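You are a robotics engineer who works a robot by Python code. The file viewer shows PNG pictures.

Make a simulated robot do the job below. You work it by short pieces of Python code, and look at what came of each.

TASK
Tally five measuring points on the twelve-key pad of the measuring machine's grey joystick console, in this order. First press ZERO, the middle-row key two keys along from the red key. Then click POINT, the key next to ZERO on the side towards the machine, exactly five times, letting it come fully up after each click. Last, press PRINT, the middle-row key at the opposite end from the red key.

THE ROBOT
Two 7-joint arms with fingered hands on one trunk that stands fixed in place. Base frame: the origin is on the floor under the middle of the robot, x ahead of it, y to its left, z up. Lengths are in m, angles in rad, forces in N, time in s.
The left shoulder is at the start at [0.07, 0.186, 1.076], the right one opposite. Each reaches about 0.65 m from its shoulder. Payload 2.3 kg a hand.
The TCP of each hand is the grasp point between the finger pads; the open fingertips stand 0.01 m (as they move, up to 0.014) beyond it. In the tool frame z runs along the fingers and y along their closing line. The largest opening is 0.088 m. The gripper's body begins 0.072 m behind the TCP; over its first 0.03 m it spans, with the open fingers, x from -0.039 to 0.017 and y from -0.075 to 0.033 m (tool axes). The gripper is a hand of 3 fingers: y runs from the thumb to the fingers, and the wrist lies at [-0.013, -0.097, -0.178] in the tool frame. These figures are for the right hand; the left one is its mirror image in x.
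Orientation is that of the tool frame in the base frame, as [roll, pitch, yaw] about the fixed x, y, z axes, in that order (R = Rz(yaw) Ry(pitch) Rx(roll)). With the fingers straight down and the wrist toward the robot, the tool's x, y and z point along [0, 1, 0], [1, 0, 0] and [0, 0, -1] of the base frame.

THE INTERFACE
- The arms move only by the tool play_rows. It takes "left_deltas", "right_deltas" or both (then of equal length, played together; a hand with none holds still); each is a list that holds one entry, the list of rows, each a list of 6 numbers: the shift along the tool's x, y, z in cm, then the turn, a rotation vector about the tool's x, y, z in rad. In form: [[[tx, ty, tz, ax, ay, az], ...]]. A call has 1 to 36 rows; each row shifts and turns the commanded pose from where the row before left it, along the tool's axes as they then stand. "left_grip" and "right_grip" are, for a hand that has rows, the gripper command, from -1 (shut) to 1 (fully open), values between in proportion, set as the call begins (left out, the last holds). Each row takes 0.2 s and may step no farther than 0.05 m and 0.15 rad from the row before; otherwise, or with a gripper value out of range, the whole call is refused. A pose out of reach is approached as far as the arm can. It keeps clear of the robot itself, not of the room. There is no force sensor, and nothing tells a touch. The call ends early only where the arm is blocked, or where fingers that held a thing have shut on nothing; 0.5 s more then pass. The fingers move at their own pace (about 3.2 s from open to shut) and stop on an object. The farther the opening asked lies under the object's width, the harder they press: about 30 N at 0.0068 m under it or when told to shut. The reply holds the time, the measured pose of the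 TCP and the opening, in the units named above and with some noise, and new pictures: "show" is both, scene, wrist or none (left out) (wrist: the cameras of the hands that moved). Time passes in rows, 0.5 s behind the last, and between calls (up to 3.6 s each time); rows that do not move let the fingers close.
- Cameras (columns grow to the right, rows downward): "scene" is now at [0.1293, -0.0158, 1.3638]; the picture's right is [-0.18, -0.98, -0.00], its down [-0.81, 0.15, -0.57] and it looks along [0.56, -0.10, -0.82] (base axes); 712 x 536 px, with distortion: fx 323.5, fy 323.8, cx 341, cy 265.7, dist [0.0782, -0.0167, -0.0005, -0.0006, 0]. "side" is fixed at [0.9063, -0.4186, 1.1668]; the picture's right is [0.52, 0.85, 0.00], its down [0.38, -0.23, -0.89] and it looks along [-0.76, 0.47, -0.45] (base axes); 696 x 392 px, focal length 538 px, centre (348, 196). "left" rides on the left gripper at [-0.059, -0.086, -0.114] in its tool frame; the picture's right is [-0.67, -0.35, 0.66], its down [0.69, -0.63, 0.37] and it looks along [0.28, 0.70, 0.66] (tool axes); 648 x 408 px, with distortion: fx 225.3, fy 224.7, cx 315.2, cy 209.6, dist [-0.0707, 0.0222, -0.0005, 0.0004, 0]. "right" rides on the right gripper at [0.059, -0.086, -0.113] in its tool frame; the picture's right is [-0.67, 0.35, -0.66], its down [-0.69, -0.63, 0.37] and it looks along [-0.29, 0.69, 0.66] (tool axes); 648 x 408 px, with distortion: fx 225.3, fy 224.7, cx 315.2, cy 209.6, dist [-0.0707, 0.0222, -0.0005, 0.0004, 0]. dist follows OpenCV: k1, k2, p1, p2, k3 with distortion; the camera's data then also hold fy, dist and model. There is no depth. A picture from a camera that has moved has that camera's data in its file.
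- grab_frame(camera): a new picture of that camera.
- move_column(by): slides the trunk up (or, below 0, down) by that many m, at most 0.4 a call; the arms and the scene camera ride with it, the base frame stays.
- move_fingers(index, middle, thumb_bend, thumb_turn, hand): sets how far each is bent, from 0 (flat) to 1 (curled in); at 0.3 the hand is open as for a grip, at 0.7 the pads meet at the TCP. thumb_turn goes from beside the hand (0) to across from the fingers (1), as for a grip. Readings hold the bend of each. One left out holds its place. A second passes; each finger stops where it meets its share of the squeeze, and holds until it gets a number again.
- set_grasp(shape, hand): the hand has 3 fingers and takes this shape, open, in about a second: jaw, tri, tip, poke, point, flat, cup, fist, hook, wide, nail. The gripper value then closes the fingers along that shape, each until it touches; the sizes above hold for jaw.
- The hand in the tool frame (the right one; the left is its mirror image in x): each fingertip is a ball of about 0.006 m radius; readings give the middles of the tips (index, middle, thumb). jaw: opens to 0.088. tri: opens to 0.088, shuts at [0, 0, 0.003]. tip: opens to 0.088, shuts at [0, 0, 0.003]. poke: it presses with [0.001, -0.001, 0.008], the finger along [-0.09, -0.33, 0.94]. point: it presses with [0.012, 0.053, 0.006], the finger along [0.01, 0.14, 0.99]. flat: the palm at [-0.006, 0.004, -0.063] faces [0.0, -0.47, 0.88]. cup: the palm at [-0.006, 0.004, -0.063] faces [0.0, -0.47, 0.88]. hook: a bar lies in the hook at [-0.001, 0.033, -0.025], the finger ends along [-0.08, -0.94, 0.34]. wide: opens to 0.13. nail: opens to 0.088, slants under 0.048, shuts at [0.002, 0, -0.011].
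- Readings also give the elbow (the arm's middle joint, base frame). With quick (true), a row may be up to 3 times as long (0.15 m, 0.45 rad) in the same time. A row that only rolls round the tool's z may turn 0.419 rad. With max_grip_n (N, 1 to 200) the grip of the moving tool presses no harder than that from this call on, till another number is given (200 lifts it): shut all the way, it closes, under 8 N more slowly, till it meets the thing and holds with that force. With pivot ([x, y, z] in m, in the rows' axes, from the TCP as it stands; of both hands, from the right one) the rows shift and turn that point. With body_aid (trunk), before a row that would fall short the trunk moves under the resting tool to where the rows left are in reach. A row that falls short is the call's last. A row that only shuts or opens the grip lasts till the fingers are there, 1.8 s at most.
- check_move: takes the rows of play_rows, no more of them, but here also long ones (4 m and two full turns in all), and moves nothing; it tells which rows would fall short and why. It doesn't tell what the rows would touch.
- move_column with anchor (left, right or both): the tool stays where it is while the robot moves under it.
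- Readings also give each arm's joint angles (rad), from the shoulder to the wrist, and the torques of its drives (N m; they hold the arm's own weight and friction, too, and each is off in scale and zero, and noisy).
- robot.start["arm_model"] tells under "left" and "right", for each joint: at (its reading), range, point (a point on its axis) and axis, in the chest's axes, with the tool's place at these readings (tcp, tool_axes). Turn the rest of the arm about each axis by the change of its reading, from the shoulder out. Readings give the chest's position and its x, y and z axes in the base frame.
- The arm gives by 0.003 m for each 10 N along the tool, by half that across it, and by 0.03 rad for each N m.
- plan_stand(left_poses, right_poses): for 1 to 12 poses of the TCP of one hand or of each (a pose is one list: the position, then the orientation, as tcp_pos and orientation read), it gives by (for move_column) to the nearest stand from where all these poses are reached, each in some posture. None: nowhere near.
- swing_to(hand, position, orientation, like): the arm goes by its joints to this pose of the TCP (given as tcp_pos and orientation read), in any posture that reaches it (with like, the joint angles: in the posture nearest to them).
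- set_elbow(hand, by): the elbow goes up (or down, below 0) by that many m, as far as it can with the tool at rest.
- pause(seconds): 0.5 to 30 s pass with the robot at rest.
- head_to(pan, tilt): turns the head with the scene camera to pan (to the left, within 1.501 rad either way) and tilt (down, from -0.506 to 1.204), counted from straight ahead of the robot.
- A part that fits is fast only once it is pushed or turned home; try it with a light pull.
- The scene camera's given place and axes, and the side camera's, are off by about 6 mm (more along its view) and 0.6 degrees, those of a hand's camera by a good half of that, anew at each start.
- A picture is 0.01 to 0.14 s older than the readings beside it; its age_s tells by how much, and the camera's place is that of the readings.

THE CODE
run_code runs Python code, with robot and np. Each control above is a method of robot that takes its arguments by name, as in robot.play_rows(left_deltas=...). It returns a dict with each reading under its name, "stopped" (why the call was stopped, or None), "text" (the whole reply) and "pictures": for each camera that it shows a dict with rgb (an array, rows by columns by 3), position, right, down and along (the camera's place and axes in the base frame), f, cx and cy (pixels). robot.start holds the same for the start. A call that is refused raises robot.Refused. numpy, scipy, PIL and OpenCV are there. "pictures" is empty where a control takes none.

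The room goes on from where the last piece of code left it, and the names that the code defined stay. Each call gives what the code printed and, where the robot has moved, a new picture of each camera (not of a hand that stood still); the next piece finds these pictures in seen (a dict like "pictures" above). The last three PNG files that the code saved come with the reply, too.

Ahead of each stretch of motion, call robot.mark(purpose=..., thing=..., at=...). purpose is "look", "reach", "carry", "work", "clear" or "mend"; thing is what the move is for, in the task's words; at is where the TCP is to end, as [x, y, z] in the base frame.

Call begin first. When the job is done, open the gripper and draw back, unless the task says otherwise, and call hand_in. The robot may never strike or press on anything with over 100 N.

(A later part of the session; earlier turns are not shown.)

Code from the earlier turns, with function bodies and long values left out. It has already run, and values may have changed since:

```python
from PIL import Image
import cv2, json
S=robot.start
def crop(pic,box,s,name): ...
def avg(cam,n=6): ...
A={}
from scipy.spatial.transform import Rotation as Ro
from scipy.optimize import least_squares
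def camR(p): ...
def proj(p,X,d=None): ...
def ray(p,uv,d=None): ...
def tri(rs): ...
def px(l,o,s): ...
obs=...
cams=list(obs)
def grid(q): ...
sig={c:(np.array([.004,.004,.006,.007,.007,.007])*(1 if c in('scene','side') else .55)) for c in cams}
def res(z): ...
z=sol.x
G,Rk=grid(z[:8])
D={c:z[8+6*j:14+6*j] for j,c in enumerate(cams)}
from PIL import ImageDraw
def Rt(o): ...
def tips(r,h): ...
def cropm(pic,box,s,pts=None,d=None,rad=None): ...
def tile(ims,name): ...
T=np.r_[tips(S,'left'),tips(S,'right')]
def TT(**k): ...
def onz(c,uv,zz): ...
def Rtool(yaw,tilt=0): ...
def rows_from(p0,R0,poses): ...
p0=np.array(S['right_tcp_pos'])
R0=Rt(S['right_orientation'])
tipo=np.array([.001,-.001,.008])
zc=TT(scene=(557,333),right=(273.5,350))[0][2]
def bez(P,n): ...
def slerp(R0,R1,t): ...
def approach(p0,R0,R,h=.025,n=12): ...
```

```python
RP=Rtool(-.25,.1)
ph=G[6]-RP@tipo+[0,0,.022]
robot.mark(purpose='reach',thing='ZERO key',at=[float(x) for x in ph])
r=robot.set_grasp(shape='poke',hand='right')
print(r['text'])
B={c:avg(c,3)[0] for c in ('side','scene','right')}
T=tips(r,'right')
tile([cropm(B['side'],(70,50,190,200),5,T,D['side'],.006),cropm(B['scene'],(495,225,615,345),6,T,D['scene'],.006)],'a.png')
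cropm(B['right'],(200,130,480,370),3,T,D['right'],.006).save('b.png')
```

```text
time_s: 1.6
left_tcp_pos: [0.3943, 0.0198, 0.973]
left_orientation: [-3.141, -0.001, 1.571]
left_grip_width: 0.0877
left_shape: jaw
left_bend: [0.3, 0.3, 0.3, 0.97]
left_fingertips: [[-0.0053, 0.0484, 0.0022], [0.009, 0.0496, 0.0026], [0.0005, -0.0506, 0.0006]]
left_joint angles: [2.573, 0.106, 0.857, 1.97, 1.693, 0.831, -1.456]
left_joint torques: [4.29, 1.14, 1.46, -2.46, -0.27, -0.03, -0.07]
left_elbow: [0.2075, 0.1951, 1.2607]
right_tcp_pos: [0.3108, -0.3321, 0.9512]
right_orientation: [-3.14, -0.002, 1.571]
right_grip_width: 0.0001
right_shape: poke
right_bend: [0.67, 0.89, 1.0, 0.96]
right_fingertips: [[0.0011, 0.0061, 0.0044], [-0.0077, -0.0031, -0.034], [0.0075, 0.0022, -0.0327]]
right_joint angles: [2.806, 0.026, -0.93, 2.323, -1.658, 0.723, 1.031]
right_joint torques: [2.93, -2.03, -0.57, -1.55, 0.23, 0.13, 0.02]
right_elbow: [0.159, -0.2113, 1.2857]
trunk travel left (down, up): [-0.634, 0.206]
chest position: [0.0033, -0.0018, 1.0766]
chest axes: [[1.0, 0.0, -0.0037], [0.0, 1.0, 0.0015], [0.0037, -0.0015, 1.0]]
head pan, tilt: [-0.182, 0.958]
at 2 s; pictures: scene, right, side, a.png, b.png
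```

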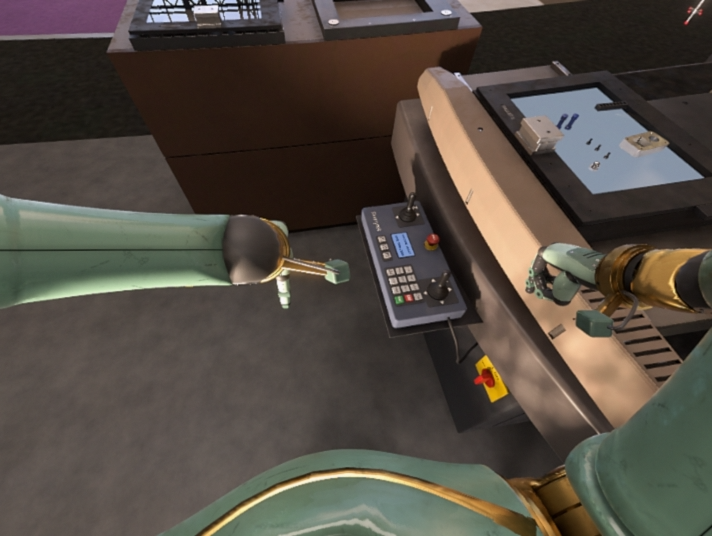

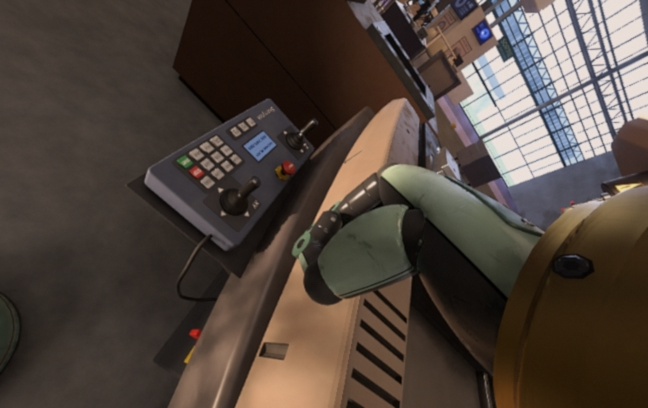

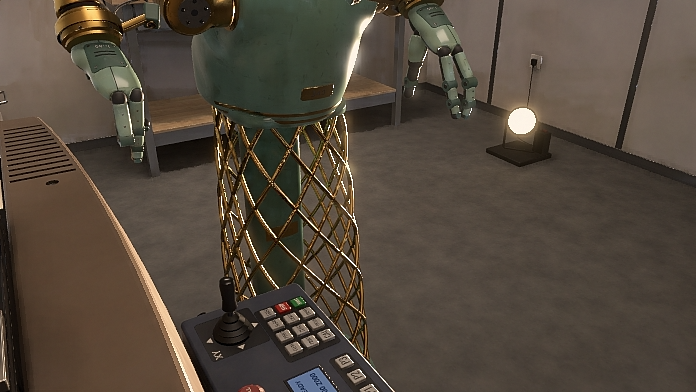

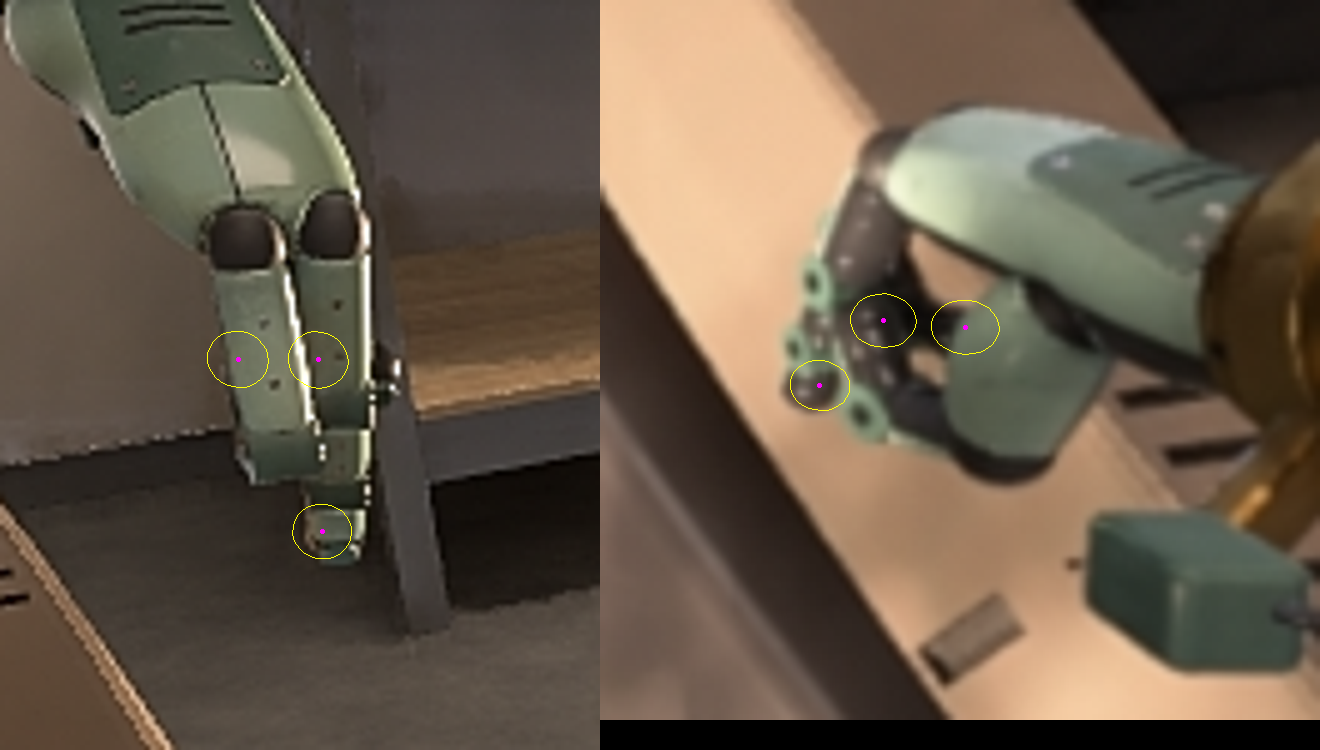

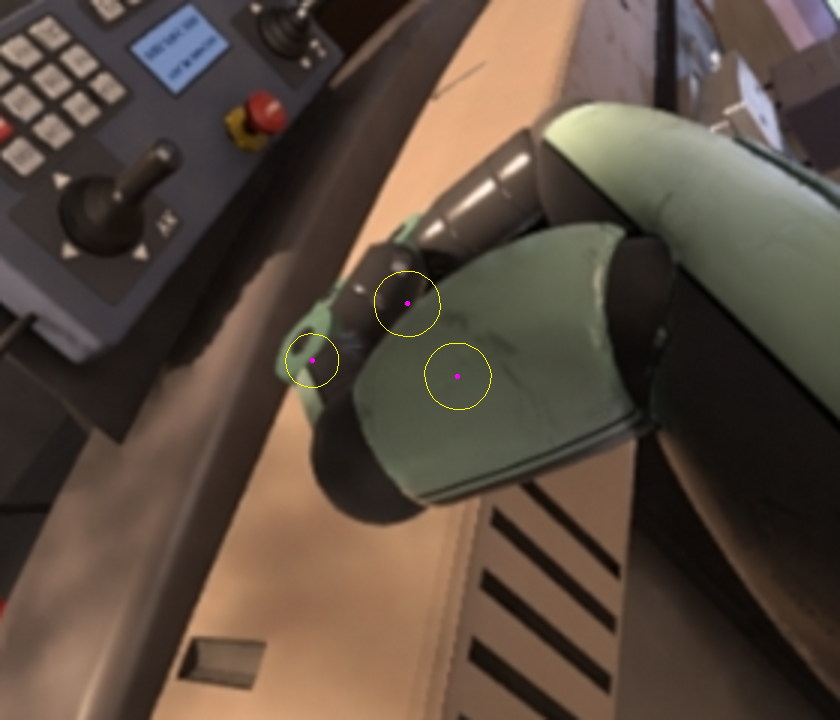

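```python
ball=np.array(r['right_fingertips'][0])
def tcp_for(K,h): return K+[0,0,h+.006]-RP@ball
pc=np.mean([S['right_tcp_pos'],r['right_tcp_pos']],0); Rc=Rt(r['right_orientation'])
def play(poses):
    global pc,Rc,r
    rows=rows_from(pc,Rc,poses)
    r=robot.play_rows(right_deltas=[rows])
    pc,Rc=poses[-1]
    print('stopped',r['stopped'],'t',r['time_s'],'cmd',pc,'meas',r['right_tcp_pos'],'rot err',Ro.from_matrix(Rt(r['right_orientation'])@Rc.T).as_rotvec())
    print('tip',r['right_fingertips'][0],tips(r,'right')[0],'bend',r['right_bend'],'tq',r['right_joint torques'],'chest',r['chest position'])
    return r
p1=tcp_for(G[6],.02)
s,ps=bez([pc,[.42,-.225,.95],p1+[0,0,.1],p1],13)
poses=[(p,slerp(Rc,RP,t)) for t,p in zip(s,ps)]
ck=robot.check_move(right_deltas=[rows_from(pc,Rc,poses)]); print(ck['text'])
if ck['text'].startswith('every'):
    robot.mark(purpose='reach',thing='ZERO key',at=[float(x) for x in p1])
    play(poses); print(r['text'])
    B={c:avg(c,5)[0] for c in cams}
    T=tips(r,'right')[:1]
    tile([cropm(B['side'],(245,270,345,370),7,T,D['side'],.006),cropm(B['left'],(480,70,590,170),7,T,D['left'],.006)],'a.png')
    cropm(B['right'],(200,170,380,330),6,G,D['right']).save('b.png')
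```

```text
every row is in reach
right fingertips at the last pose, as now bent (base frame): [[0.47, -0.213, 0.791], [0.456, -0.218, 0.828], [0.464, -0.204, 0.828]]
stopped None t 5.0 cmd [ 0.4641 -0.2132  0.7949] meas [0.4653, -0.2128, 0.794] rot err [-0.0057 -0.0023  0.0032]
tip [0.0016, 0.0009, 0.0034] [ 0.4669 -0.2116  0.7907] bend [0.71, 0.93, 1.0, 1.0] tq [6.16, 0.08, -1.2, -0.79, 0.14, 0.32, 0.03] chest [0.0045, -0.0014, 1.0756]
time_s: 5.0
left_tcp_pos: [0.3945, 0.0206, 0.9723]
left_orientation: [-3.141, -0.001, 1.571]
left_grip_width: 0.0877
left_shape: jaw
left_bend: [0.3, 0.3, 0.3, 0.97]
left_fingertips: [[-0.0053, 0.0484, 0.0022], [0.009, 0.0496, 0.0026], [0.0005, -0.0506, 0.0006]]
left_joint angles: [2.58, 0.105, 0.86, 1.977, 1.693, 0.833, -1.45]
left_joint torques: [4.18, 1.24, 1.53, -2.42, -0.23, -0.01, -0.05]
left_elbow: [0.2069, 0.1908, 1.2626]
right_tcp_pos: [0.4653, -0.2128, 0.794]
right_orientation: [3.038, 0.005, 1.324]
right_grip_width: 0.0001
right_shape: poke
right_bend: [0.71, 0.93, 1.0, 1.0]
right_fingertips: [[0.0016, 0.0009, 0.0034], [-0.0079, -0.0031, -0.0388], [0.0048, -0.0033, -0.0344]]
right_joint angles: [2.028, -0.281, -0.281, 1.873, -0.07, 0.518, 0.579]
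right_joint torques: [6.16, 0.08, -1.2, -0.79, 0.14, 0.32, 0.03]
right_elbow: [0.2789, -0.1277, 1.1522]
right joints allow a turn about the tool's z of: [0.175, -2.094]
trunk travel left (down, up): [-0.634, 0.206]
chest position: [0.0045, -0.0014, 1.0756]
chest axes: [[1.0, 0.0, -0.005], [0.0, 1.0, 0.0005], [0.005, -0.0005, 1.0]]
head pan, tilt: [-0.182, 0.958]
at 5 s; pictures: scene, right, side, a.png, b.png
```

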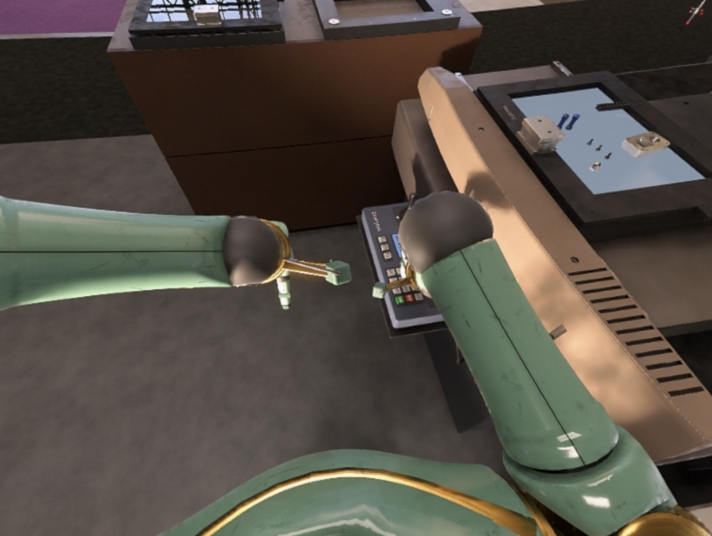

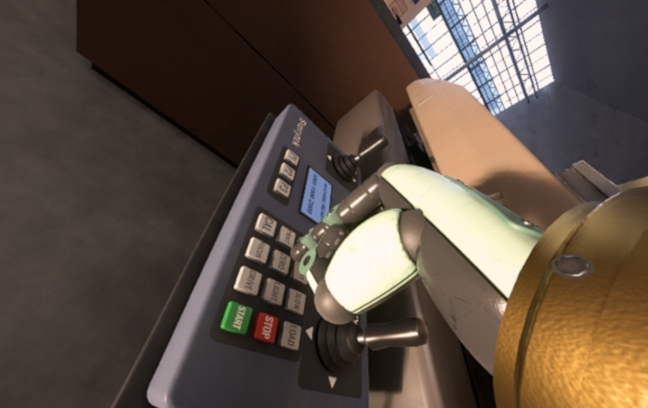

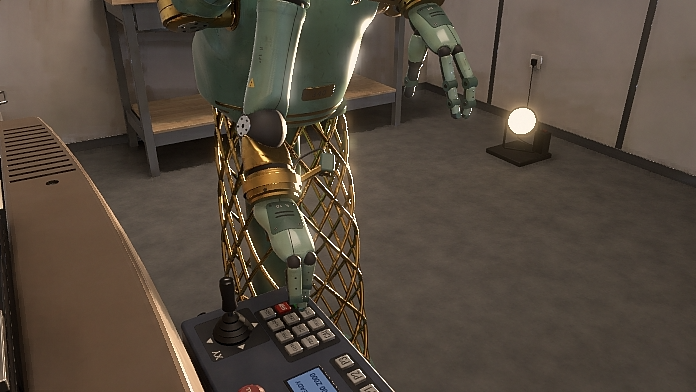

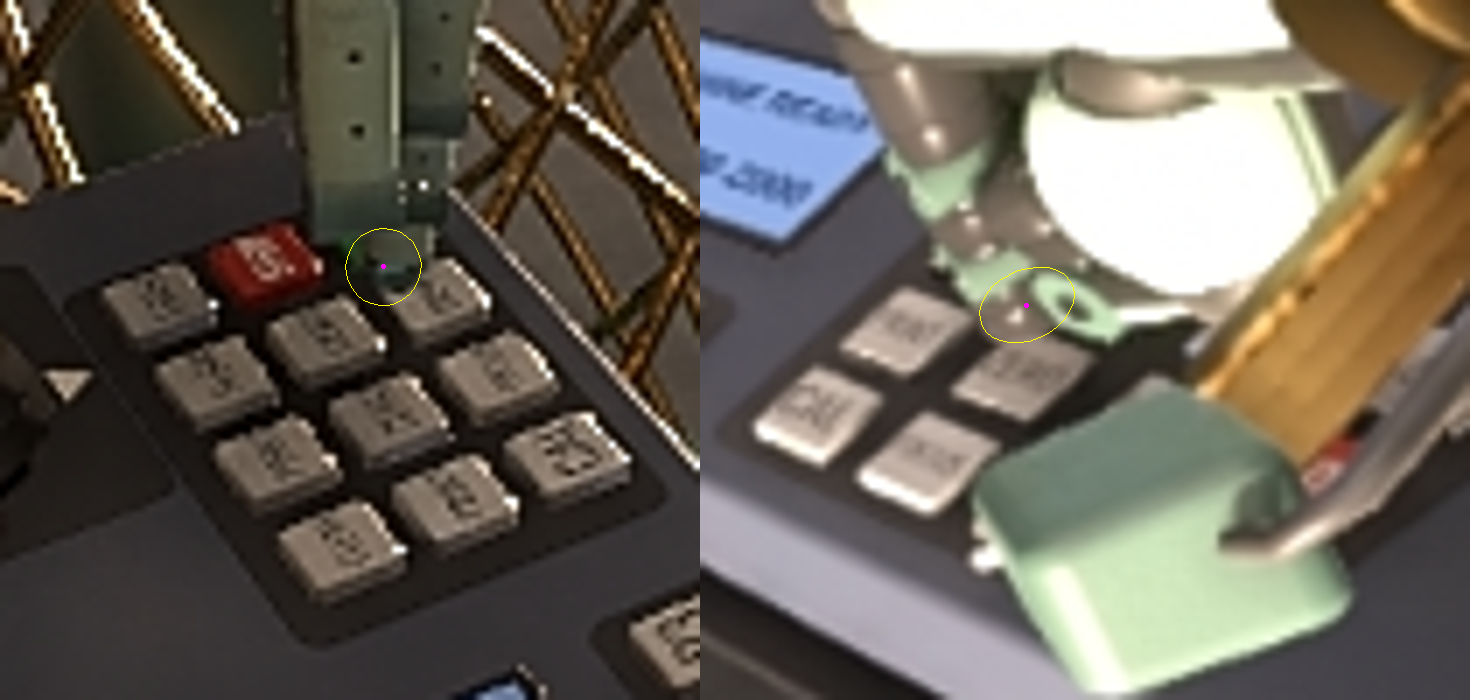

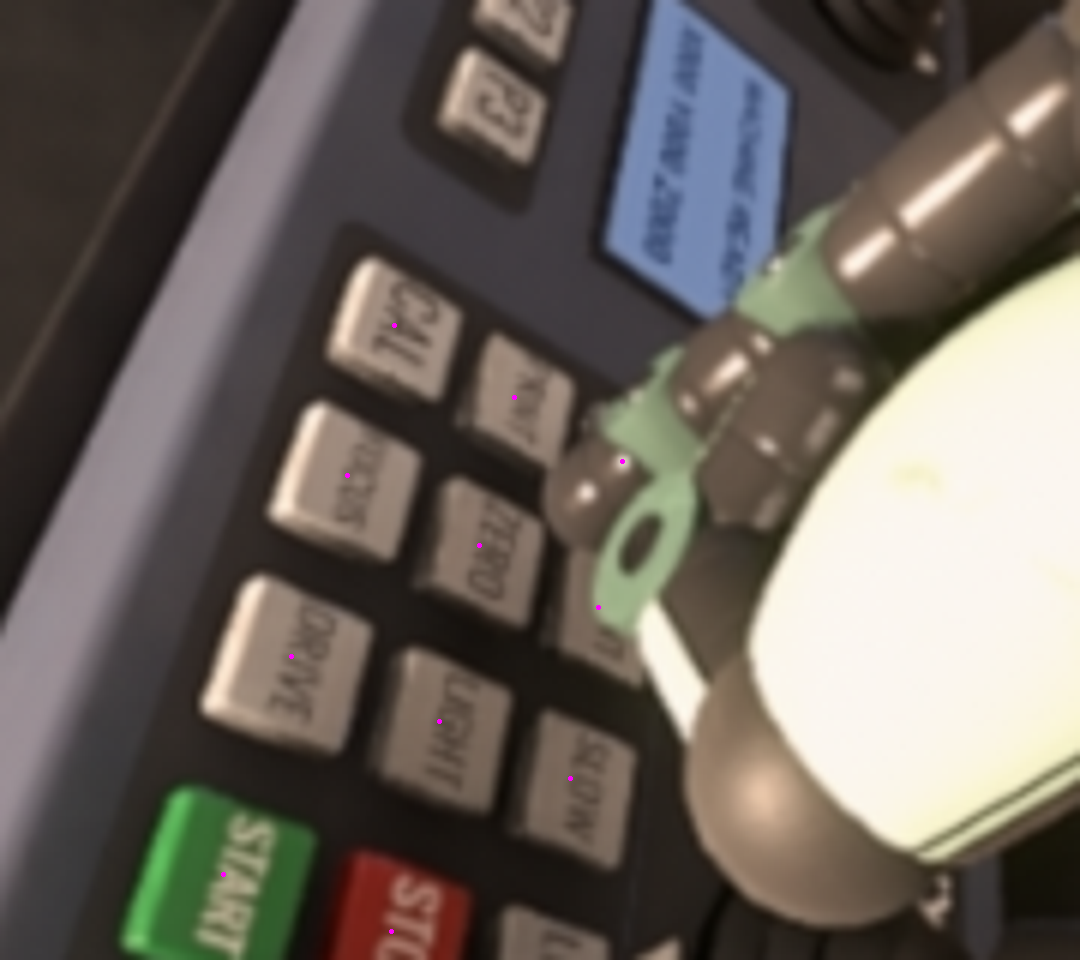

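```python
def rect(pic,d,zz,x0=.410,x1=.510,y0=-.250,y1=-.180,s=7000,marks=None):
    xs=np.arange(x1,x0,-1/s); ys=np.arange(y0,y1,1/s)
    X,Y=np.meshgrid(xs,ys); uv=proj(pic,np.c_[X.ravel(),Y.ravel(),np.full(X.size,zz)],d).astype(np.float32)
    im=Image.fromarray(cv2.remap(pic['rgb'],uv[:,0].reshape(X.shape),uv[:,1].reshape(X.shape),cv2.INTER_CUBIC))
    dr=ImageDraw.Draw(im)
    for g in (G if marks is None else marks):
        u,v=(x1-g[0])*s,(g[1]-y0)*s; dr.ellipse((u-2,v-2,u+2,v+2),fill=(255,0,255))
        dr.rectangle((u-.0085*s,v-.0075*s,u+.0085*s,v+.0075*s),outline=(0,255,255))
    return im
tile([rect(B['right'],D['right'],.7651),rect(A['right'],D['right'],.7651)],'a.png')
tile([rect(A['left'],D['left'],.7651),rect(A['side'],D['side'],.7651)],'b.png')
cropm(B['right'],(210,200,340,360),7,T,D['right'],.006).save('c.png')
print(B['right']['position'],B['left']['position'],A['left']['position'])
for rr,pic in ((S,A['right']),(r,B['right'])):
    R=Rt(rr['right_orientation']); print(R.T@(pic['position']-rr['right_tcp_pos']),(R.T@camR(pic)).T.ravel())
```

```text
[ 0.3842 -0.1294  0.8995] [ 0.3102 -0.0393  1.0866] [ 0.3103 -0.0393  1.0851]
[ 0.0614 -0.0862 -0.1114] [-0.6693  0.3475 -0.6567 -0.6854 -0.63    0.3652 -0.2868  0.6945  0.6598]
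[ 0.0605 -0.0875 -0.1155] [-0.6715  0.3508 -0.6527 -0.6842 -0.6317  0.3644 -0.2845  0.6913  0.6642]
at 5 s; pictures: a.png, b.png, c.png
```

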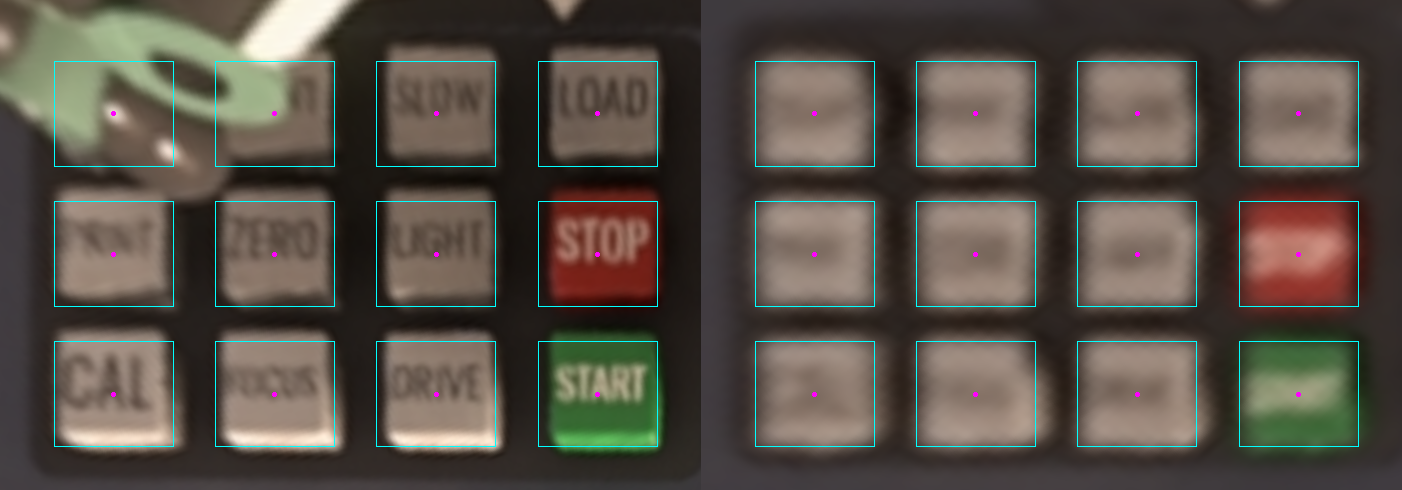

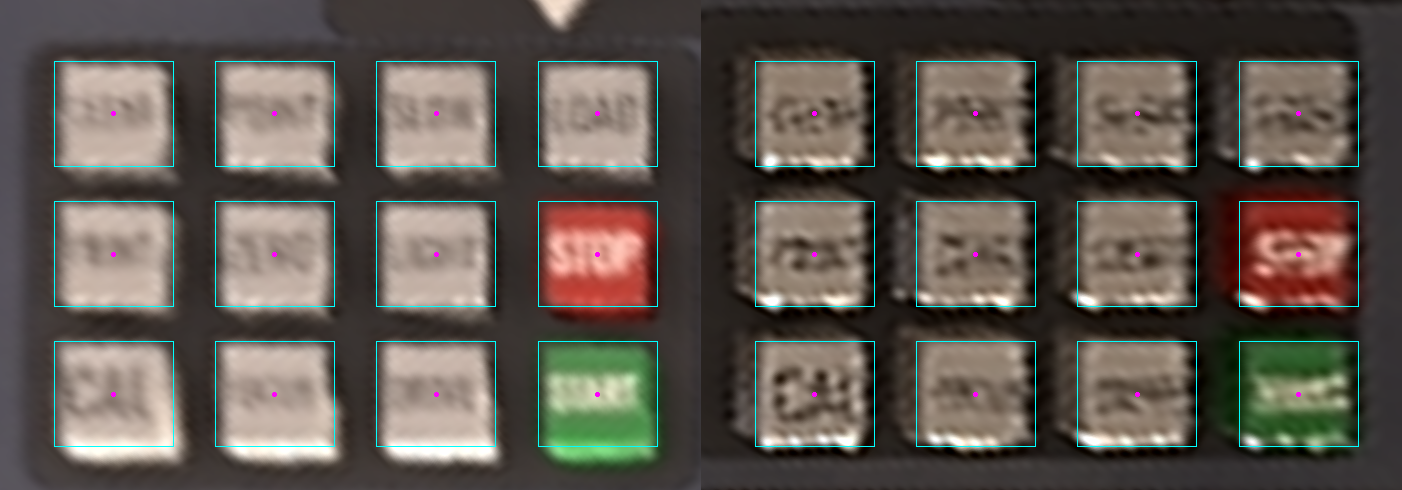

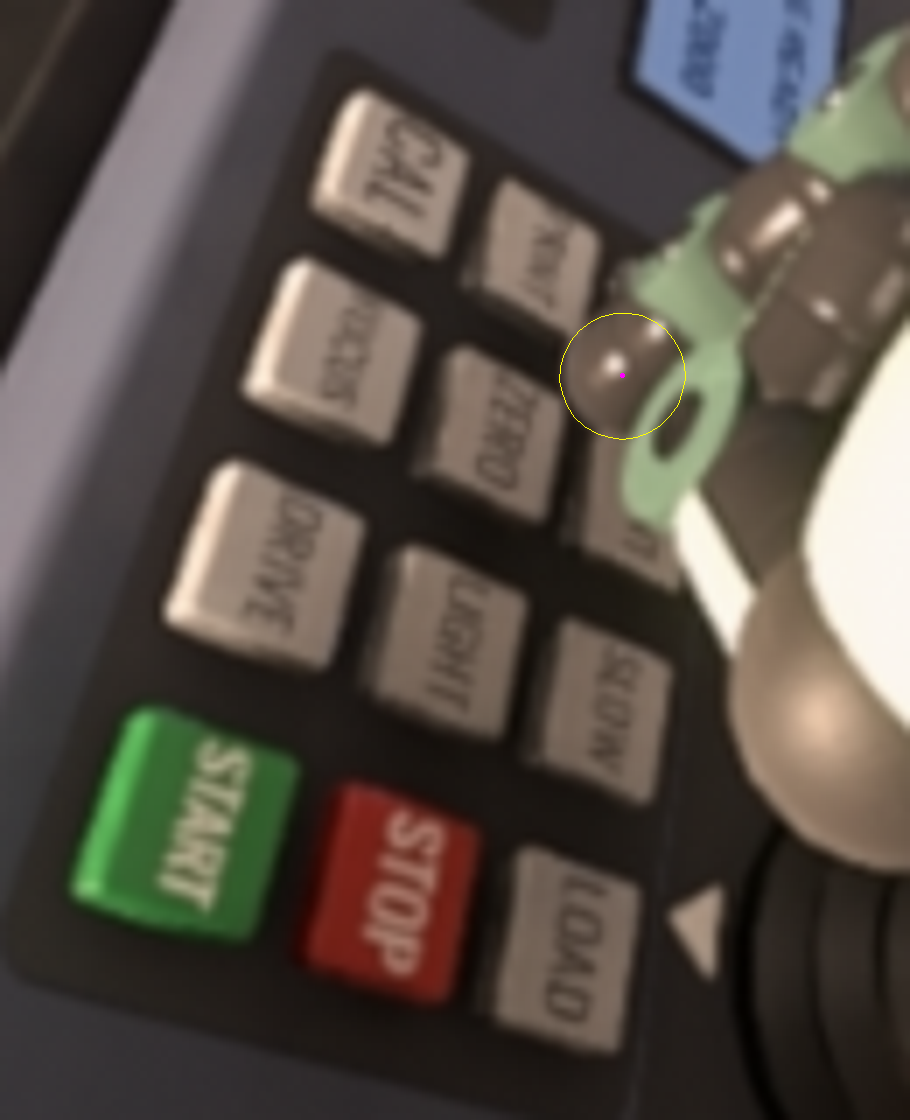

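```python
def mount(h):
    if h=='right': t=np.array([.059,-.086,-.113]); M=np.array([[-.67,.349,-.655],[-.685,-.631,.365],[-.286,.693,.662]]).T
    else: t=np.array([-.059,-.086,-.114]); M=np.array([[-.67,-.349,.655],[.685,-.631,.365],[.284,.695,.662]]).T
    u,s,vt=np.linalg.svd(M); return t,u@vt
def viatcp(pic,rr,h):
    t,M=mount(h); R=Rt(rr[h+'_orientation']); q=dict(pic); q['position']=np.array(rr[h+'_tcp_pos'])+R@t
    q['right'],q['down'],q['along']=(R@M).T; return q
rB=r
idx=[0,1,2,3,4,5,6,7,8,9]
rp=np.array([(602,384),(438,384),(272,383),(108,382),(603,241),(438,241),(272,240),(108,239),(603,99),(438,98)])
oB=proj(B['right'],np.c_[.510-rp[:,0]/7000,-.25+rp[:,1]/7000,np.full(10,.7651)],D['right'])
tipB=tips(rB,'right')[0]
AR,AL,BR,BL=viatcp(A['right'],S,'right'),viatcp(A['left'],S,'left'),viatcp(B['right'],rB,'right'),viatcp(B['left'],rB,'left')
def grid2(q):
    R=Ro.from_euler('z',q[3]).as_matrix()
    return np.array([q[:3]+R@np.array([(c-2)*q[4],-(r_-1)*q[5],0]) for r_ in range(3) for c in range(4)])
def res2(z):
    Gg=grid2(z[:6]); d={c:z[6+6*j:12+6*j] for j,c in enumerate(cams)}; e=z[30:].reshape(4,6)
    o=[d[c]/sig[c] for c in cams]+[(e/np.array([.0005]*3+[.002]*3)).ravel()]
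    for pic,dd,X,uv,sg in [(A['scene'],d['scene'],Gg,obs['scene'],.4),(A['side'],d['side'],Gg,obs['side'],.4),(AR,d['right']+e[0],Gg,obs['right'],.4),(AL,d['left']+e[1],Gg,obs['left'],.4),
        (BR,d['right']+e[2],Gg[idx],oB,.3),(BR,d['right'],tipB,px([(617,378)],(210,200),7),.7),
        (BL,d['left']+e[3],Gg[[2,3,6,7]],px([(231,458),(120,410),(322,373),(206,328)],(480,70),7),.4),
        (BL,d['left']+e[3],tipB,px([(320,305)],(480,70),7),1.),(B['side'],d['side'],tipB,px([(390,262)],(245,270),7),1.2)]:
        o.append(((proj(pic,X,dd)-uv)/sg).ravel())
    return np.concatenate(o)
sol=least_squares(res2,np.r_[G[6],0,.023,.02,np.zeros(48)],x_scale=.01); z2=sol.x
G2=grid2(z2[:6]); D2={c:z2[6+6*j:12+6*j] for j,c in enumerate(cams)}; E2=z2[30:].reshape(4,6)
print(z2[:6],sol.cost,np.sqrt(np.diag(np.linalg.inv(sol.jac.T@sol.jac)))[:6]); print(z2[6:].reshape(8,6)); print(G2[[6,10,7]],tipB)
q=dict(B['side']); q['rgb']=(255*(q['rgb']/255.)**.6).astype(np.uint8)
cropm(q,(275,285,330,340),14,np.r_[[tipB]],D2['side'],.006).save('a.png')
```

```text
[ 0.4707 -0.2156  0.7658 -0.0013  0.0231  0.02  ] 16.417272807498048 [0.0008 0.0007 0.001  0.0031 0.0001 0.0001]
[[ 0.0034 -0.002   0.0054 -0.0003  0.0045  0.0015]
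 [ 0.0017  0.0028  0.0002 -0.0068  0.0023  0.0004]
 [ 0.001   0.0027  0.     -0.0025  0.001   0.0029]
 [ 0.     -0.003  -0.0024  0.0031 -0.001   0.0022]
 [ 0.0002 -0.      0.0001 -0.0002  0.0017  0.0007]
 [-0.      0.      0.0001 -0.0004 -0.0004  0.    ]
 [-0.0002  0.0001 -0.0001 -0.0003 -0.0009 -0.0002]
 [ 0.0001  0.0001 -0.0001 -0.0003  0.0007  0.0008]]
[[ 0.4707 -0.2156  0.7658]
 [ 0.4707 -0.2356  0.7658]
 [ 0.4938 -0.2156  0.7658]] [ 0.4669 -0.2116  0.7907]
at 5 s; pictures: a.png
```

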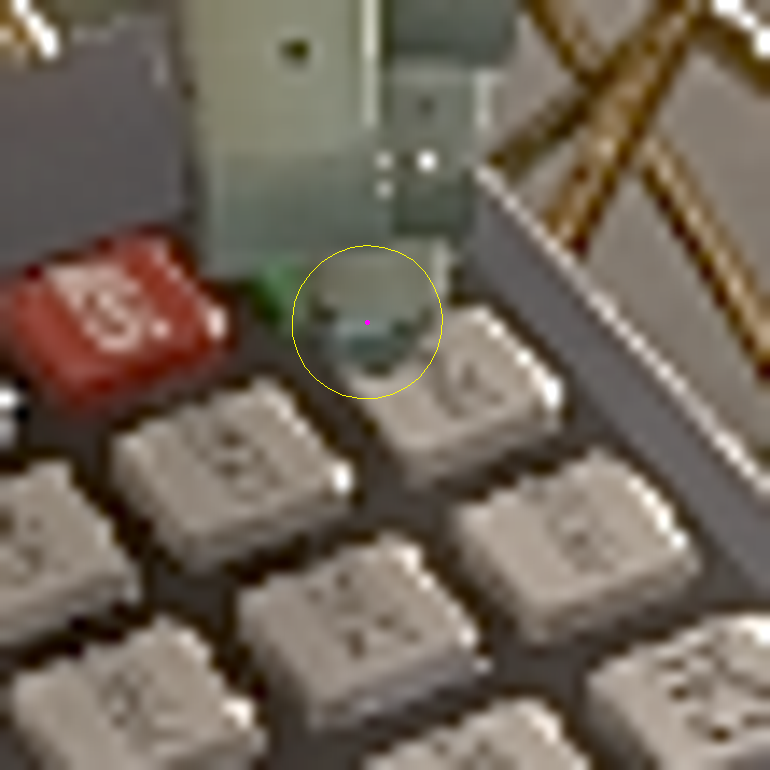

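```python
ball=np.array([.0016,.0007,.0033]); off=np.array([.0008,.0003,-.0005])
def tcp_for(K,h): return K+[0,0,h+.006]-RP@ball-off
KZ,KP,KR=G2[6],G2[10],G2[7]
robot.mark(purpose='work',thing='ZERO key',at=[float(x) for x in tcp_for(KZ,-.003)])
a=tcp_for(KZ,.014); a[:2]=.3*pc[:2]+.7*a[:2]
play([(a,RP)]+[(tcp_for(KZ,h),RP) for h in (.008,.003,0,-.002,-.003)])
def gam(p,g=.7):
    q=dict(p); q['rgb']=(255*(q['rgb']/255.)**g).astype(np.uint8); return q
def look(n=4): return {c:avg(c,n)[0] for c in ('side','left','right')}
C=look()
tile([cropm(gam(A['side']),(275,300,330,355),12),cropm(gam(C['side']),(275,300,330,355),12)],'a.png')
tile([cropm(B['left'],(495,95,555,150),11),cropm(C['left'],(495,95,555,150),11)],'b.png')
cropm(C['right'],(230,185,350,315),8).save('c.png')
```

```text
stopped None t 6.5 cmd [ 0.4685 -0.2172  0.7725] meas [0.4689, -0.2175, 0.7739] rot err [-0.0038 -0.0027  0.0052]
tip [0.0022, 0.0005, 0.0027] [ 0.4702 -0.2156  0.7713] bend [0.71, 0.93, 1.0, 1.0] tq [5.27, 0.62, -1.14, -0.54, 0.11, 0.21, -0.04] chest [0.0044, -0.0014, 1.0758]
at 6 s; pictures: scene, right, side, a.png, b.png, c.png
```

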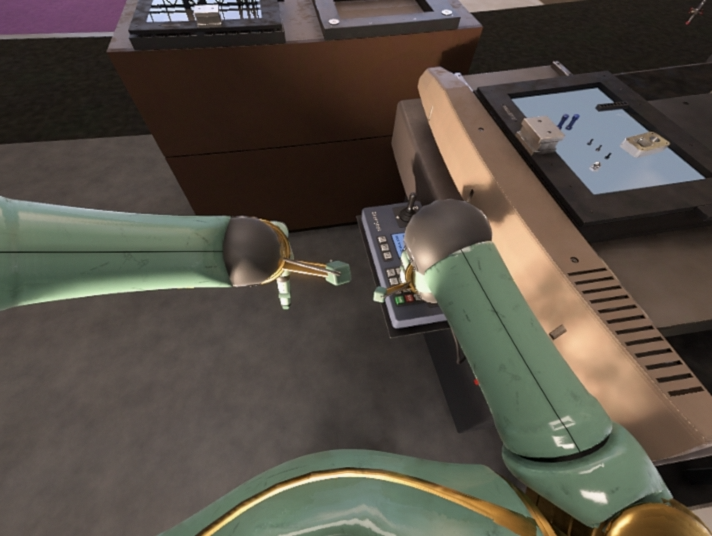

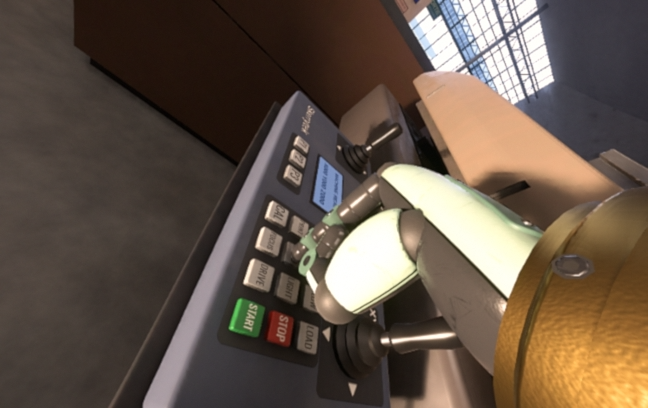

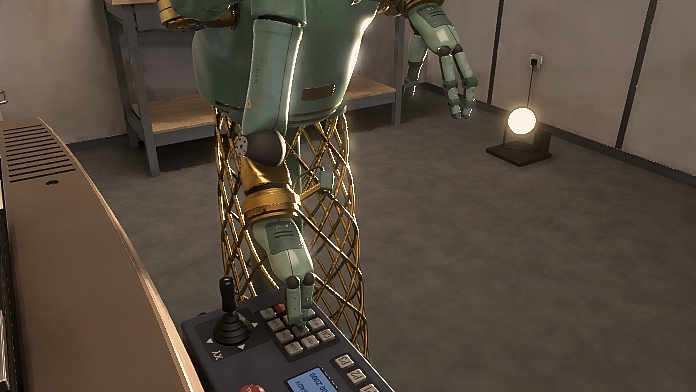

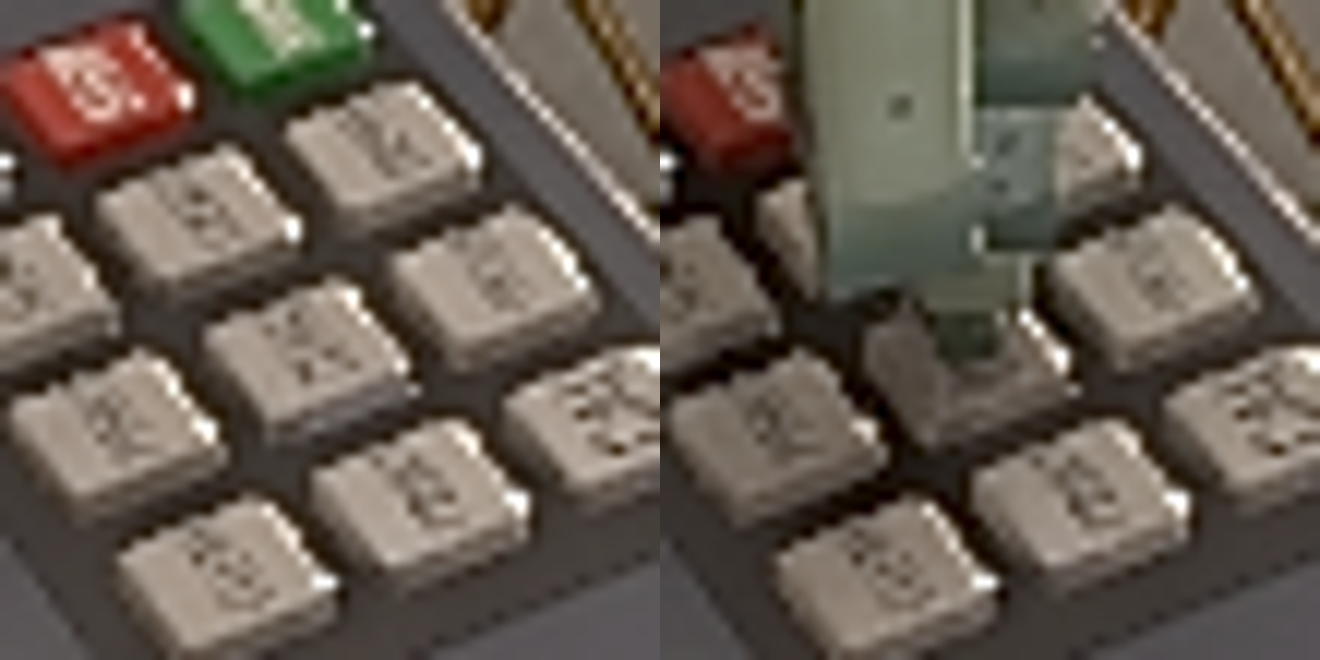

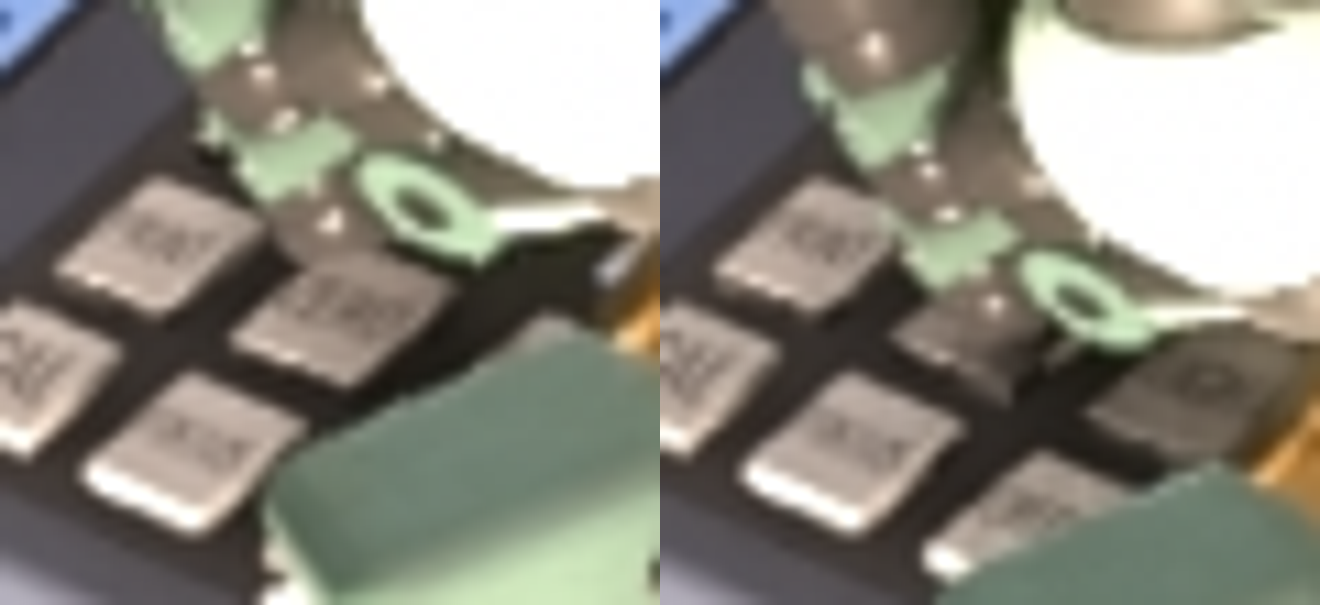

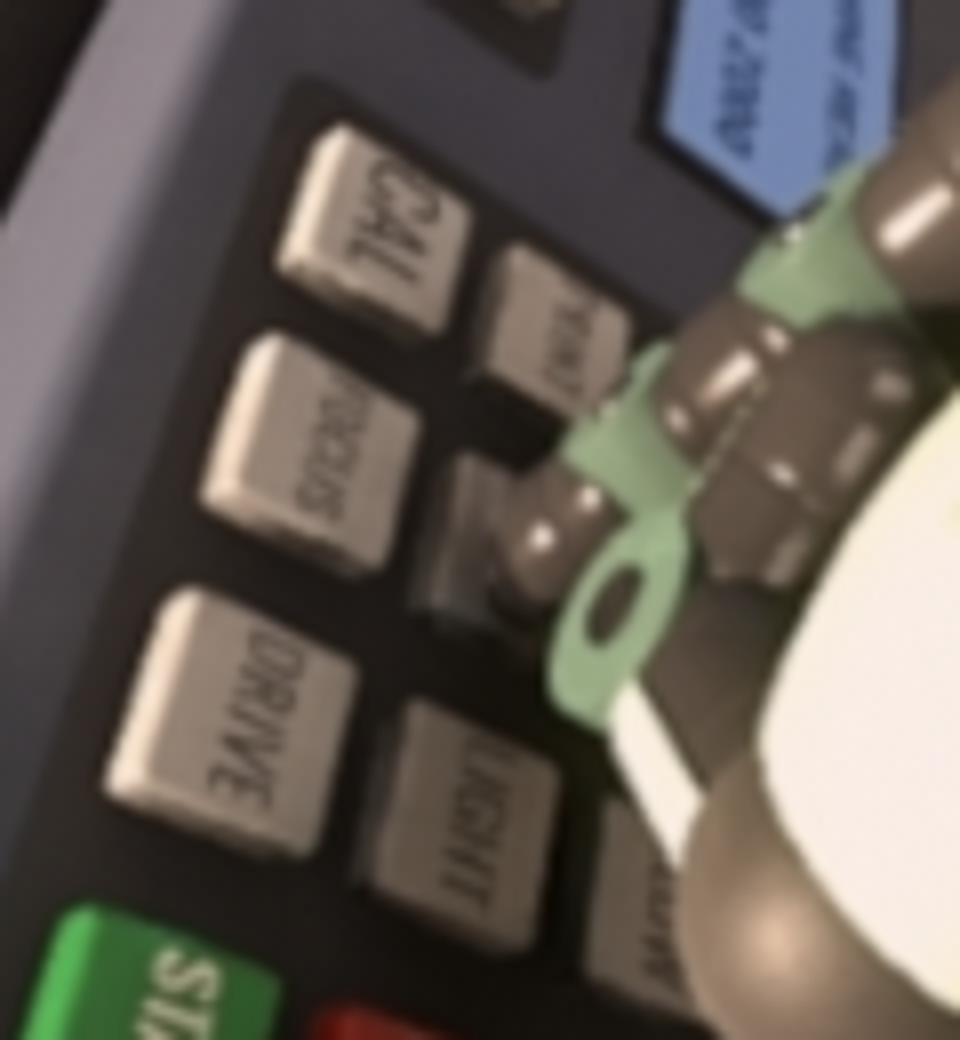

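```python
robot.mark(purpose='work',thing='ZERO key',at=[float(x) for x in tcp_for(KZ,-.006)])
play([(tcp_for(KZ,h),RP) for h in (-.0047,-.006)])
C2=look()
tile([cropm(gam(q['side']),(282,310,322,350),12) for q in (A,C,C2)],'a.png')
tile([cropm(gam(q['left']),(505,105,549,145),11) for q in (B,C,C2)],'b.png')
tile([cropm(gam(q['right']),(250,210,330,310),8) for q in (C,C2)],'c.png')
print(C['right']['position'],C2['right']['position'])
```

```text
stopped None t 7.1 cmd [ 0.4685 -0.2172  0.7695] meas [0.469, -0.2165, 0.7707] rot err [-0.0026 -0.002   0.0032]
tip [0.0022, 0.0015, 0.003] [ 0.4713 -0.2148  0.7679] bend [0.71, 0.93, 1.0, 1.0] tq [4.21, 0.22, -0.75, -0.28, 0.02, -0.05, -0.06] chest [0.0041, -0.001, 1.0758]
[ 0.3888 -0.1338  0.8768] [ 0.3876 -0.134   0.8749]
at 7 s; pictures: scene, side, a.png, b.png, c.png
```

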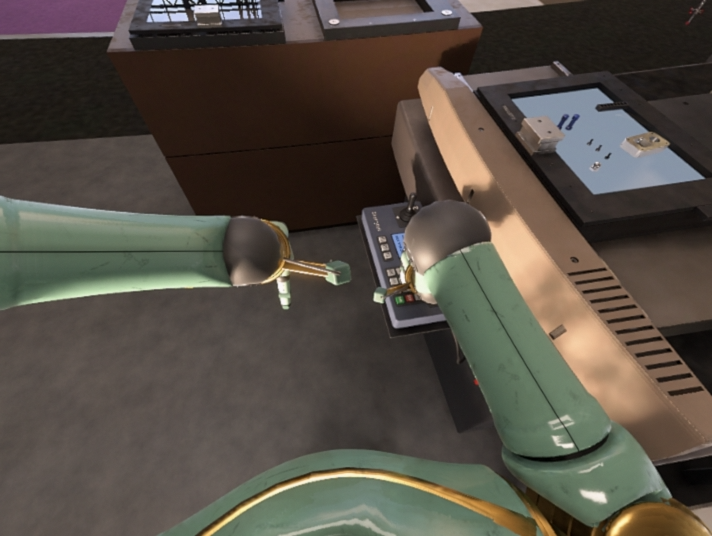

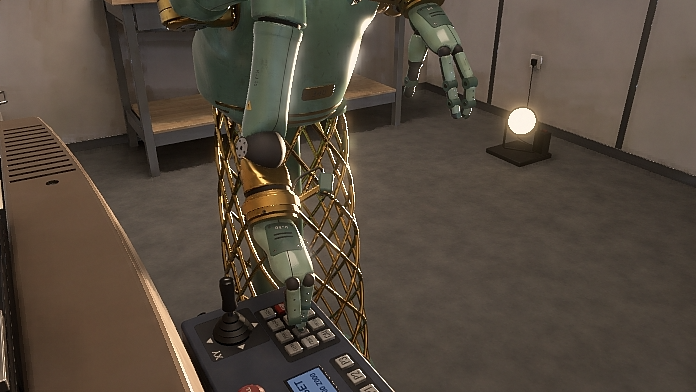

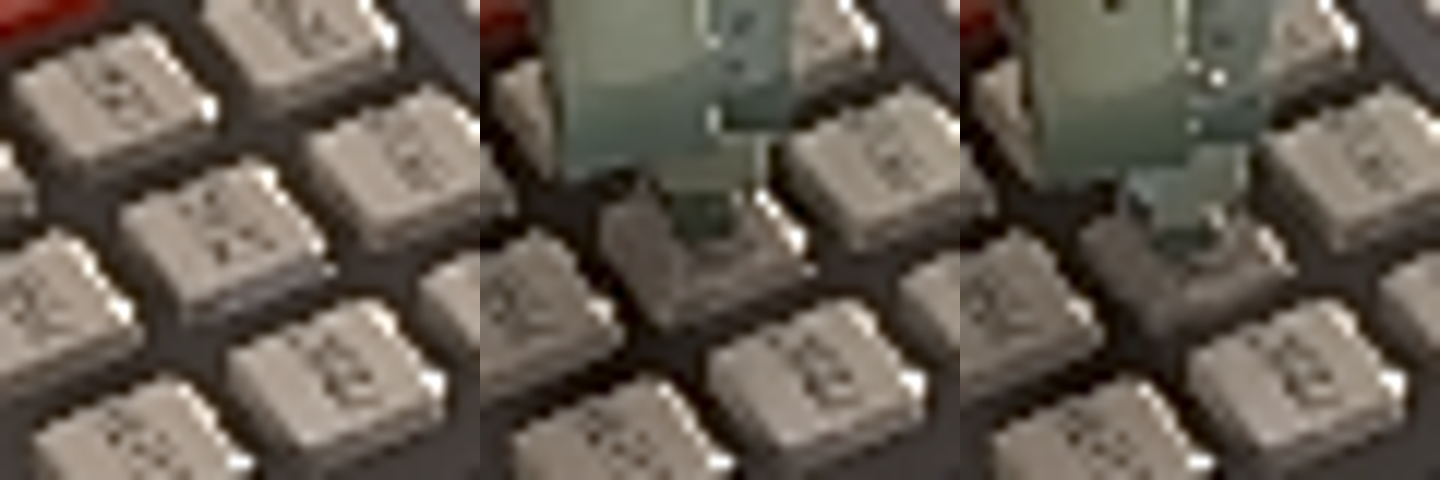

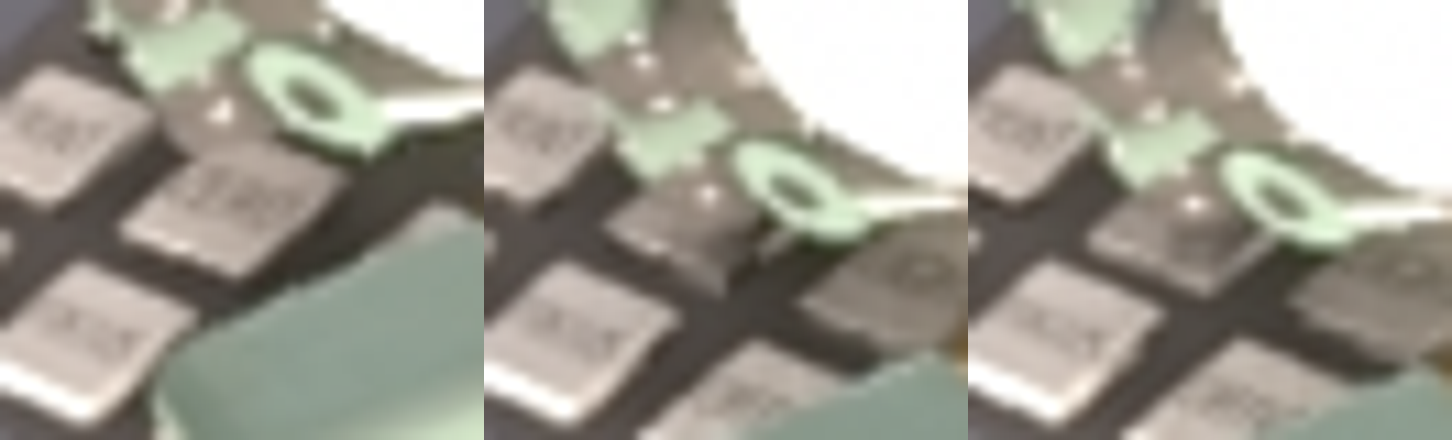

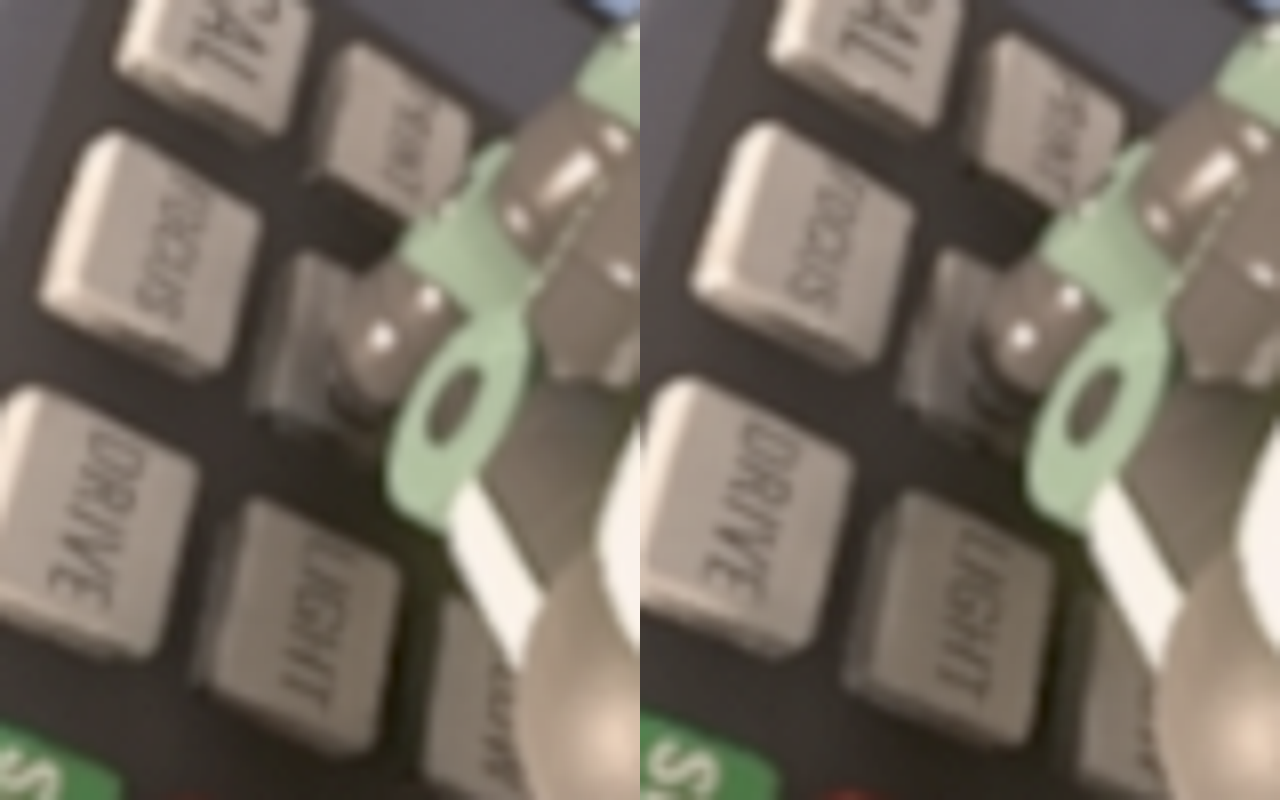

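```python
def lcd(L,rr):
    k=dict(zz=.7625,x0=.512,x1=.592,y0=-.268,y1=-.208,s=6000,marks=[])
    return [rect(L['left'],D['left'],**k),rect(viatcp(L['right'],rr,'right'),D2['right'],**k),rect(L['side'],D2['side'],**k)]
tile(lcd(C2,r),'a.png')
print('joy in tool at POINT',RP.T@(np.array([.431,-.281,.831])-tcp_for(KP,-.006)))
```

```text
joy in tool at POINT [-0.0517 -0.0192 -0.0638]
at 7 s; pictures: a.png
```

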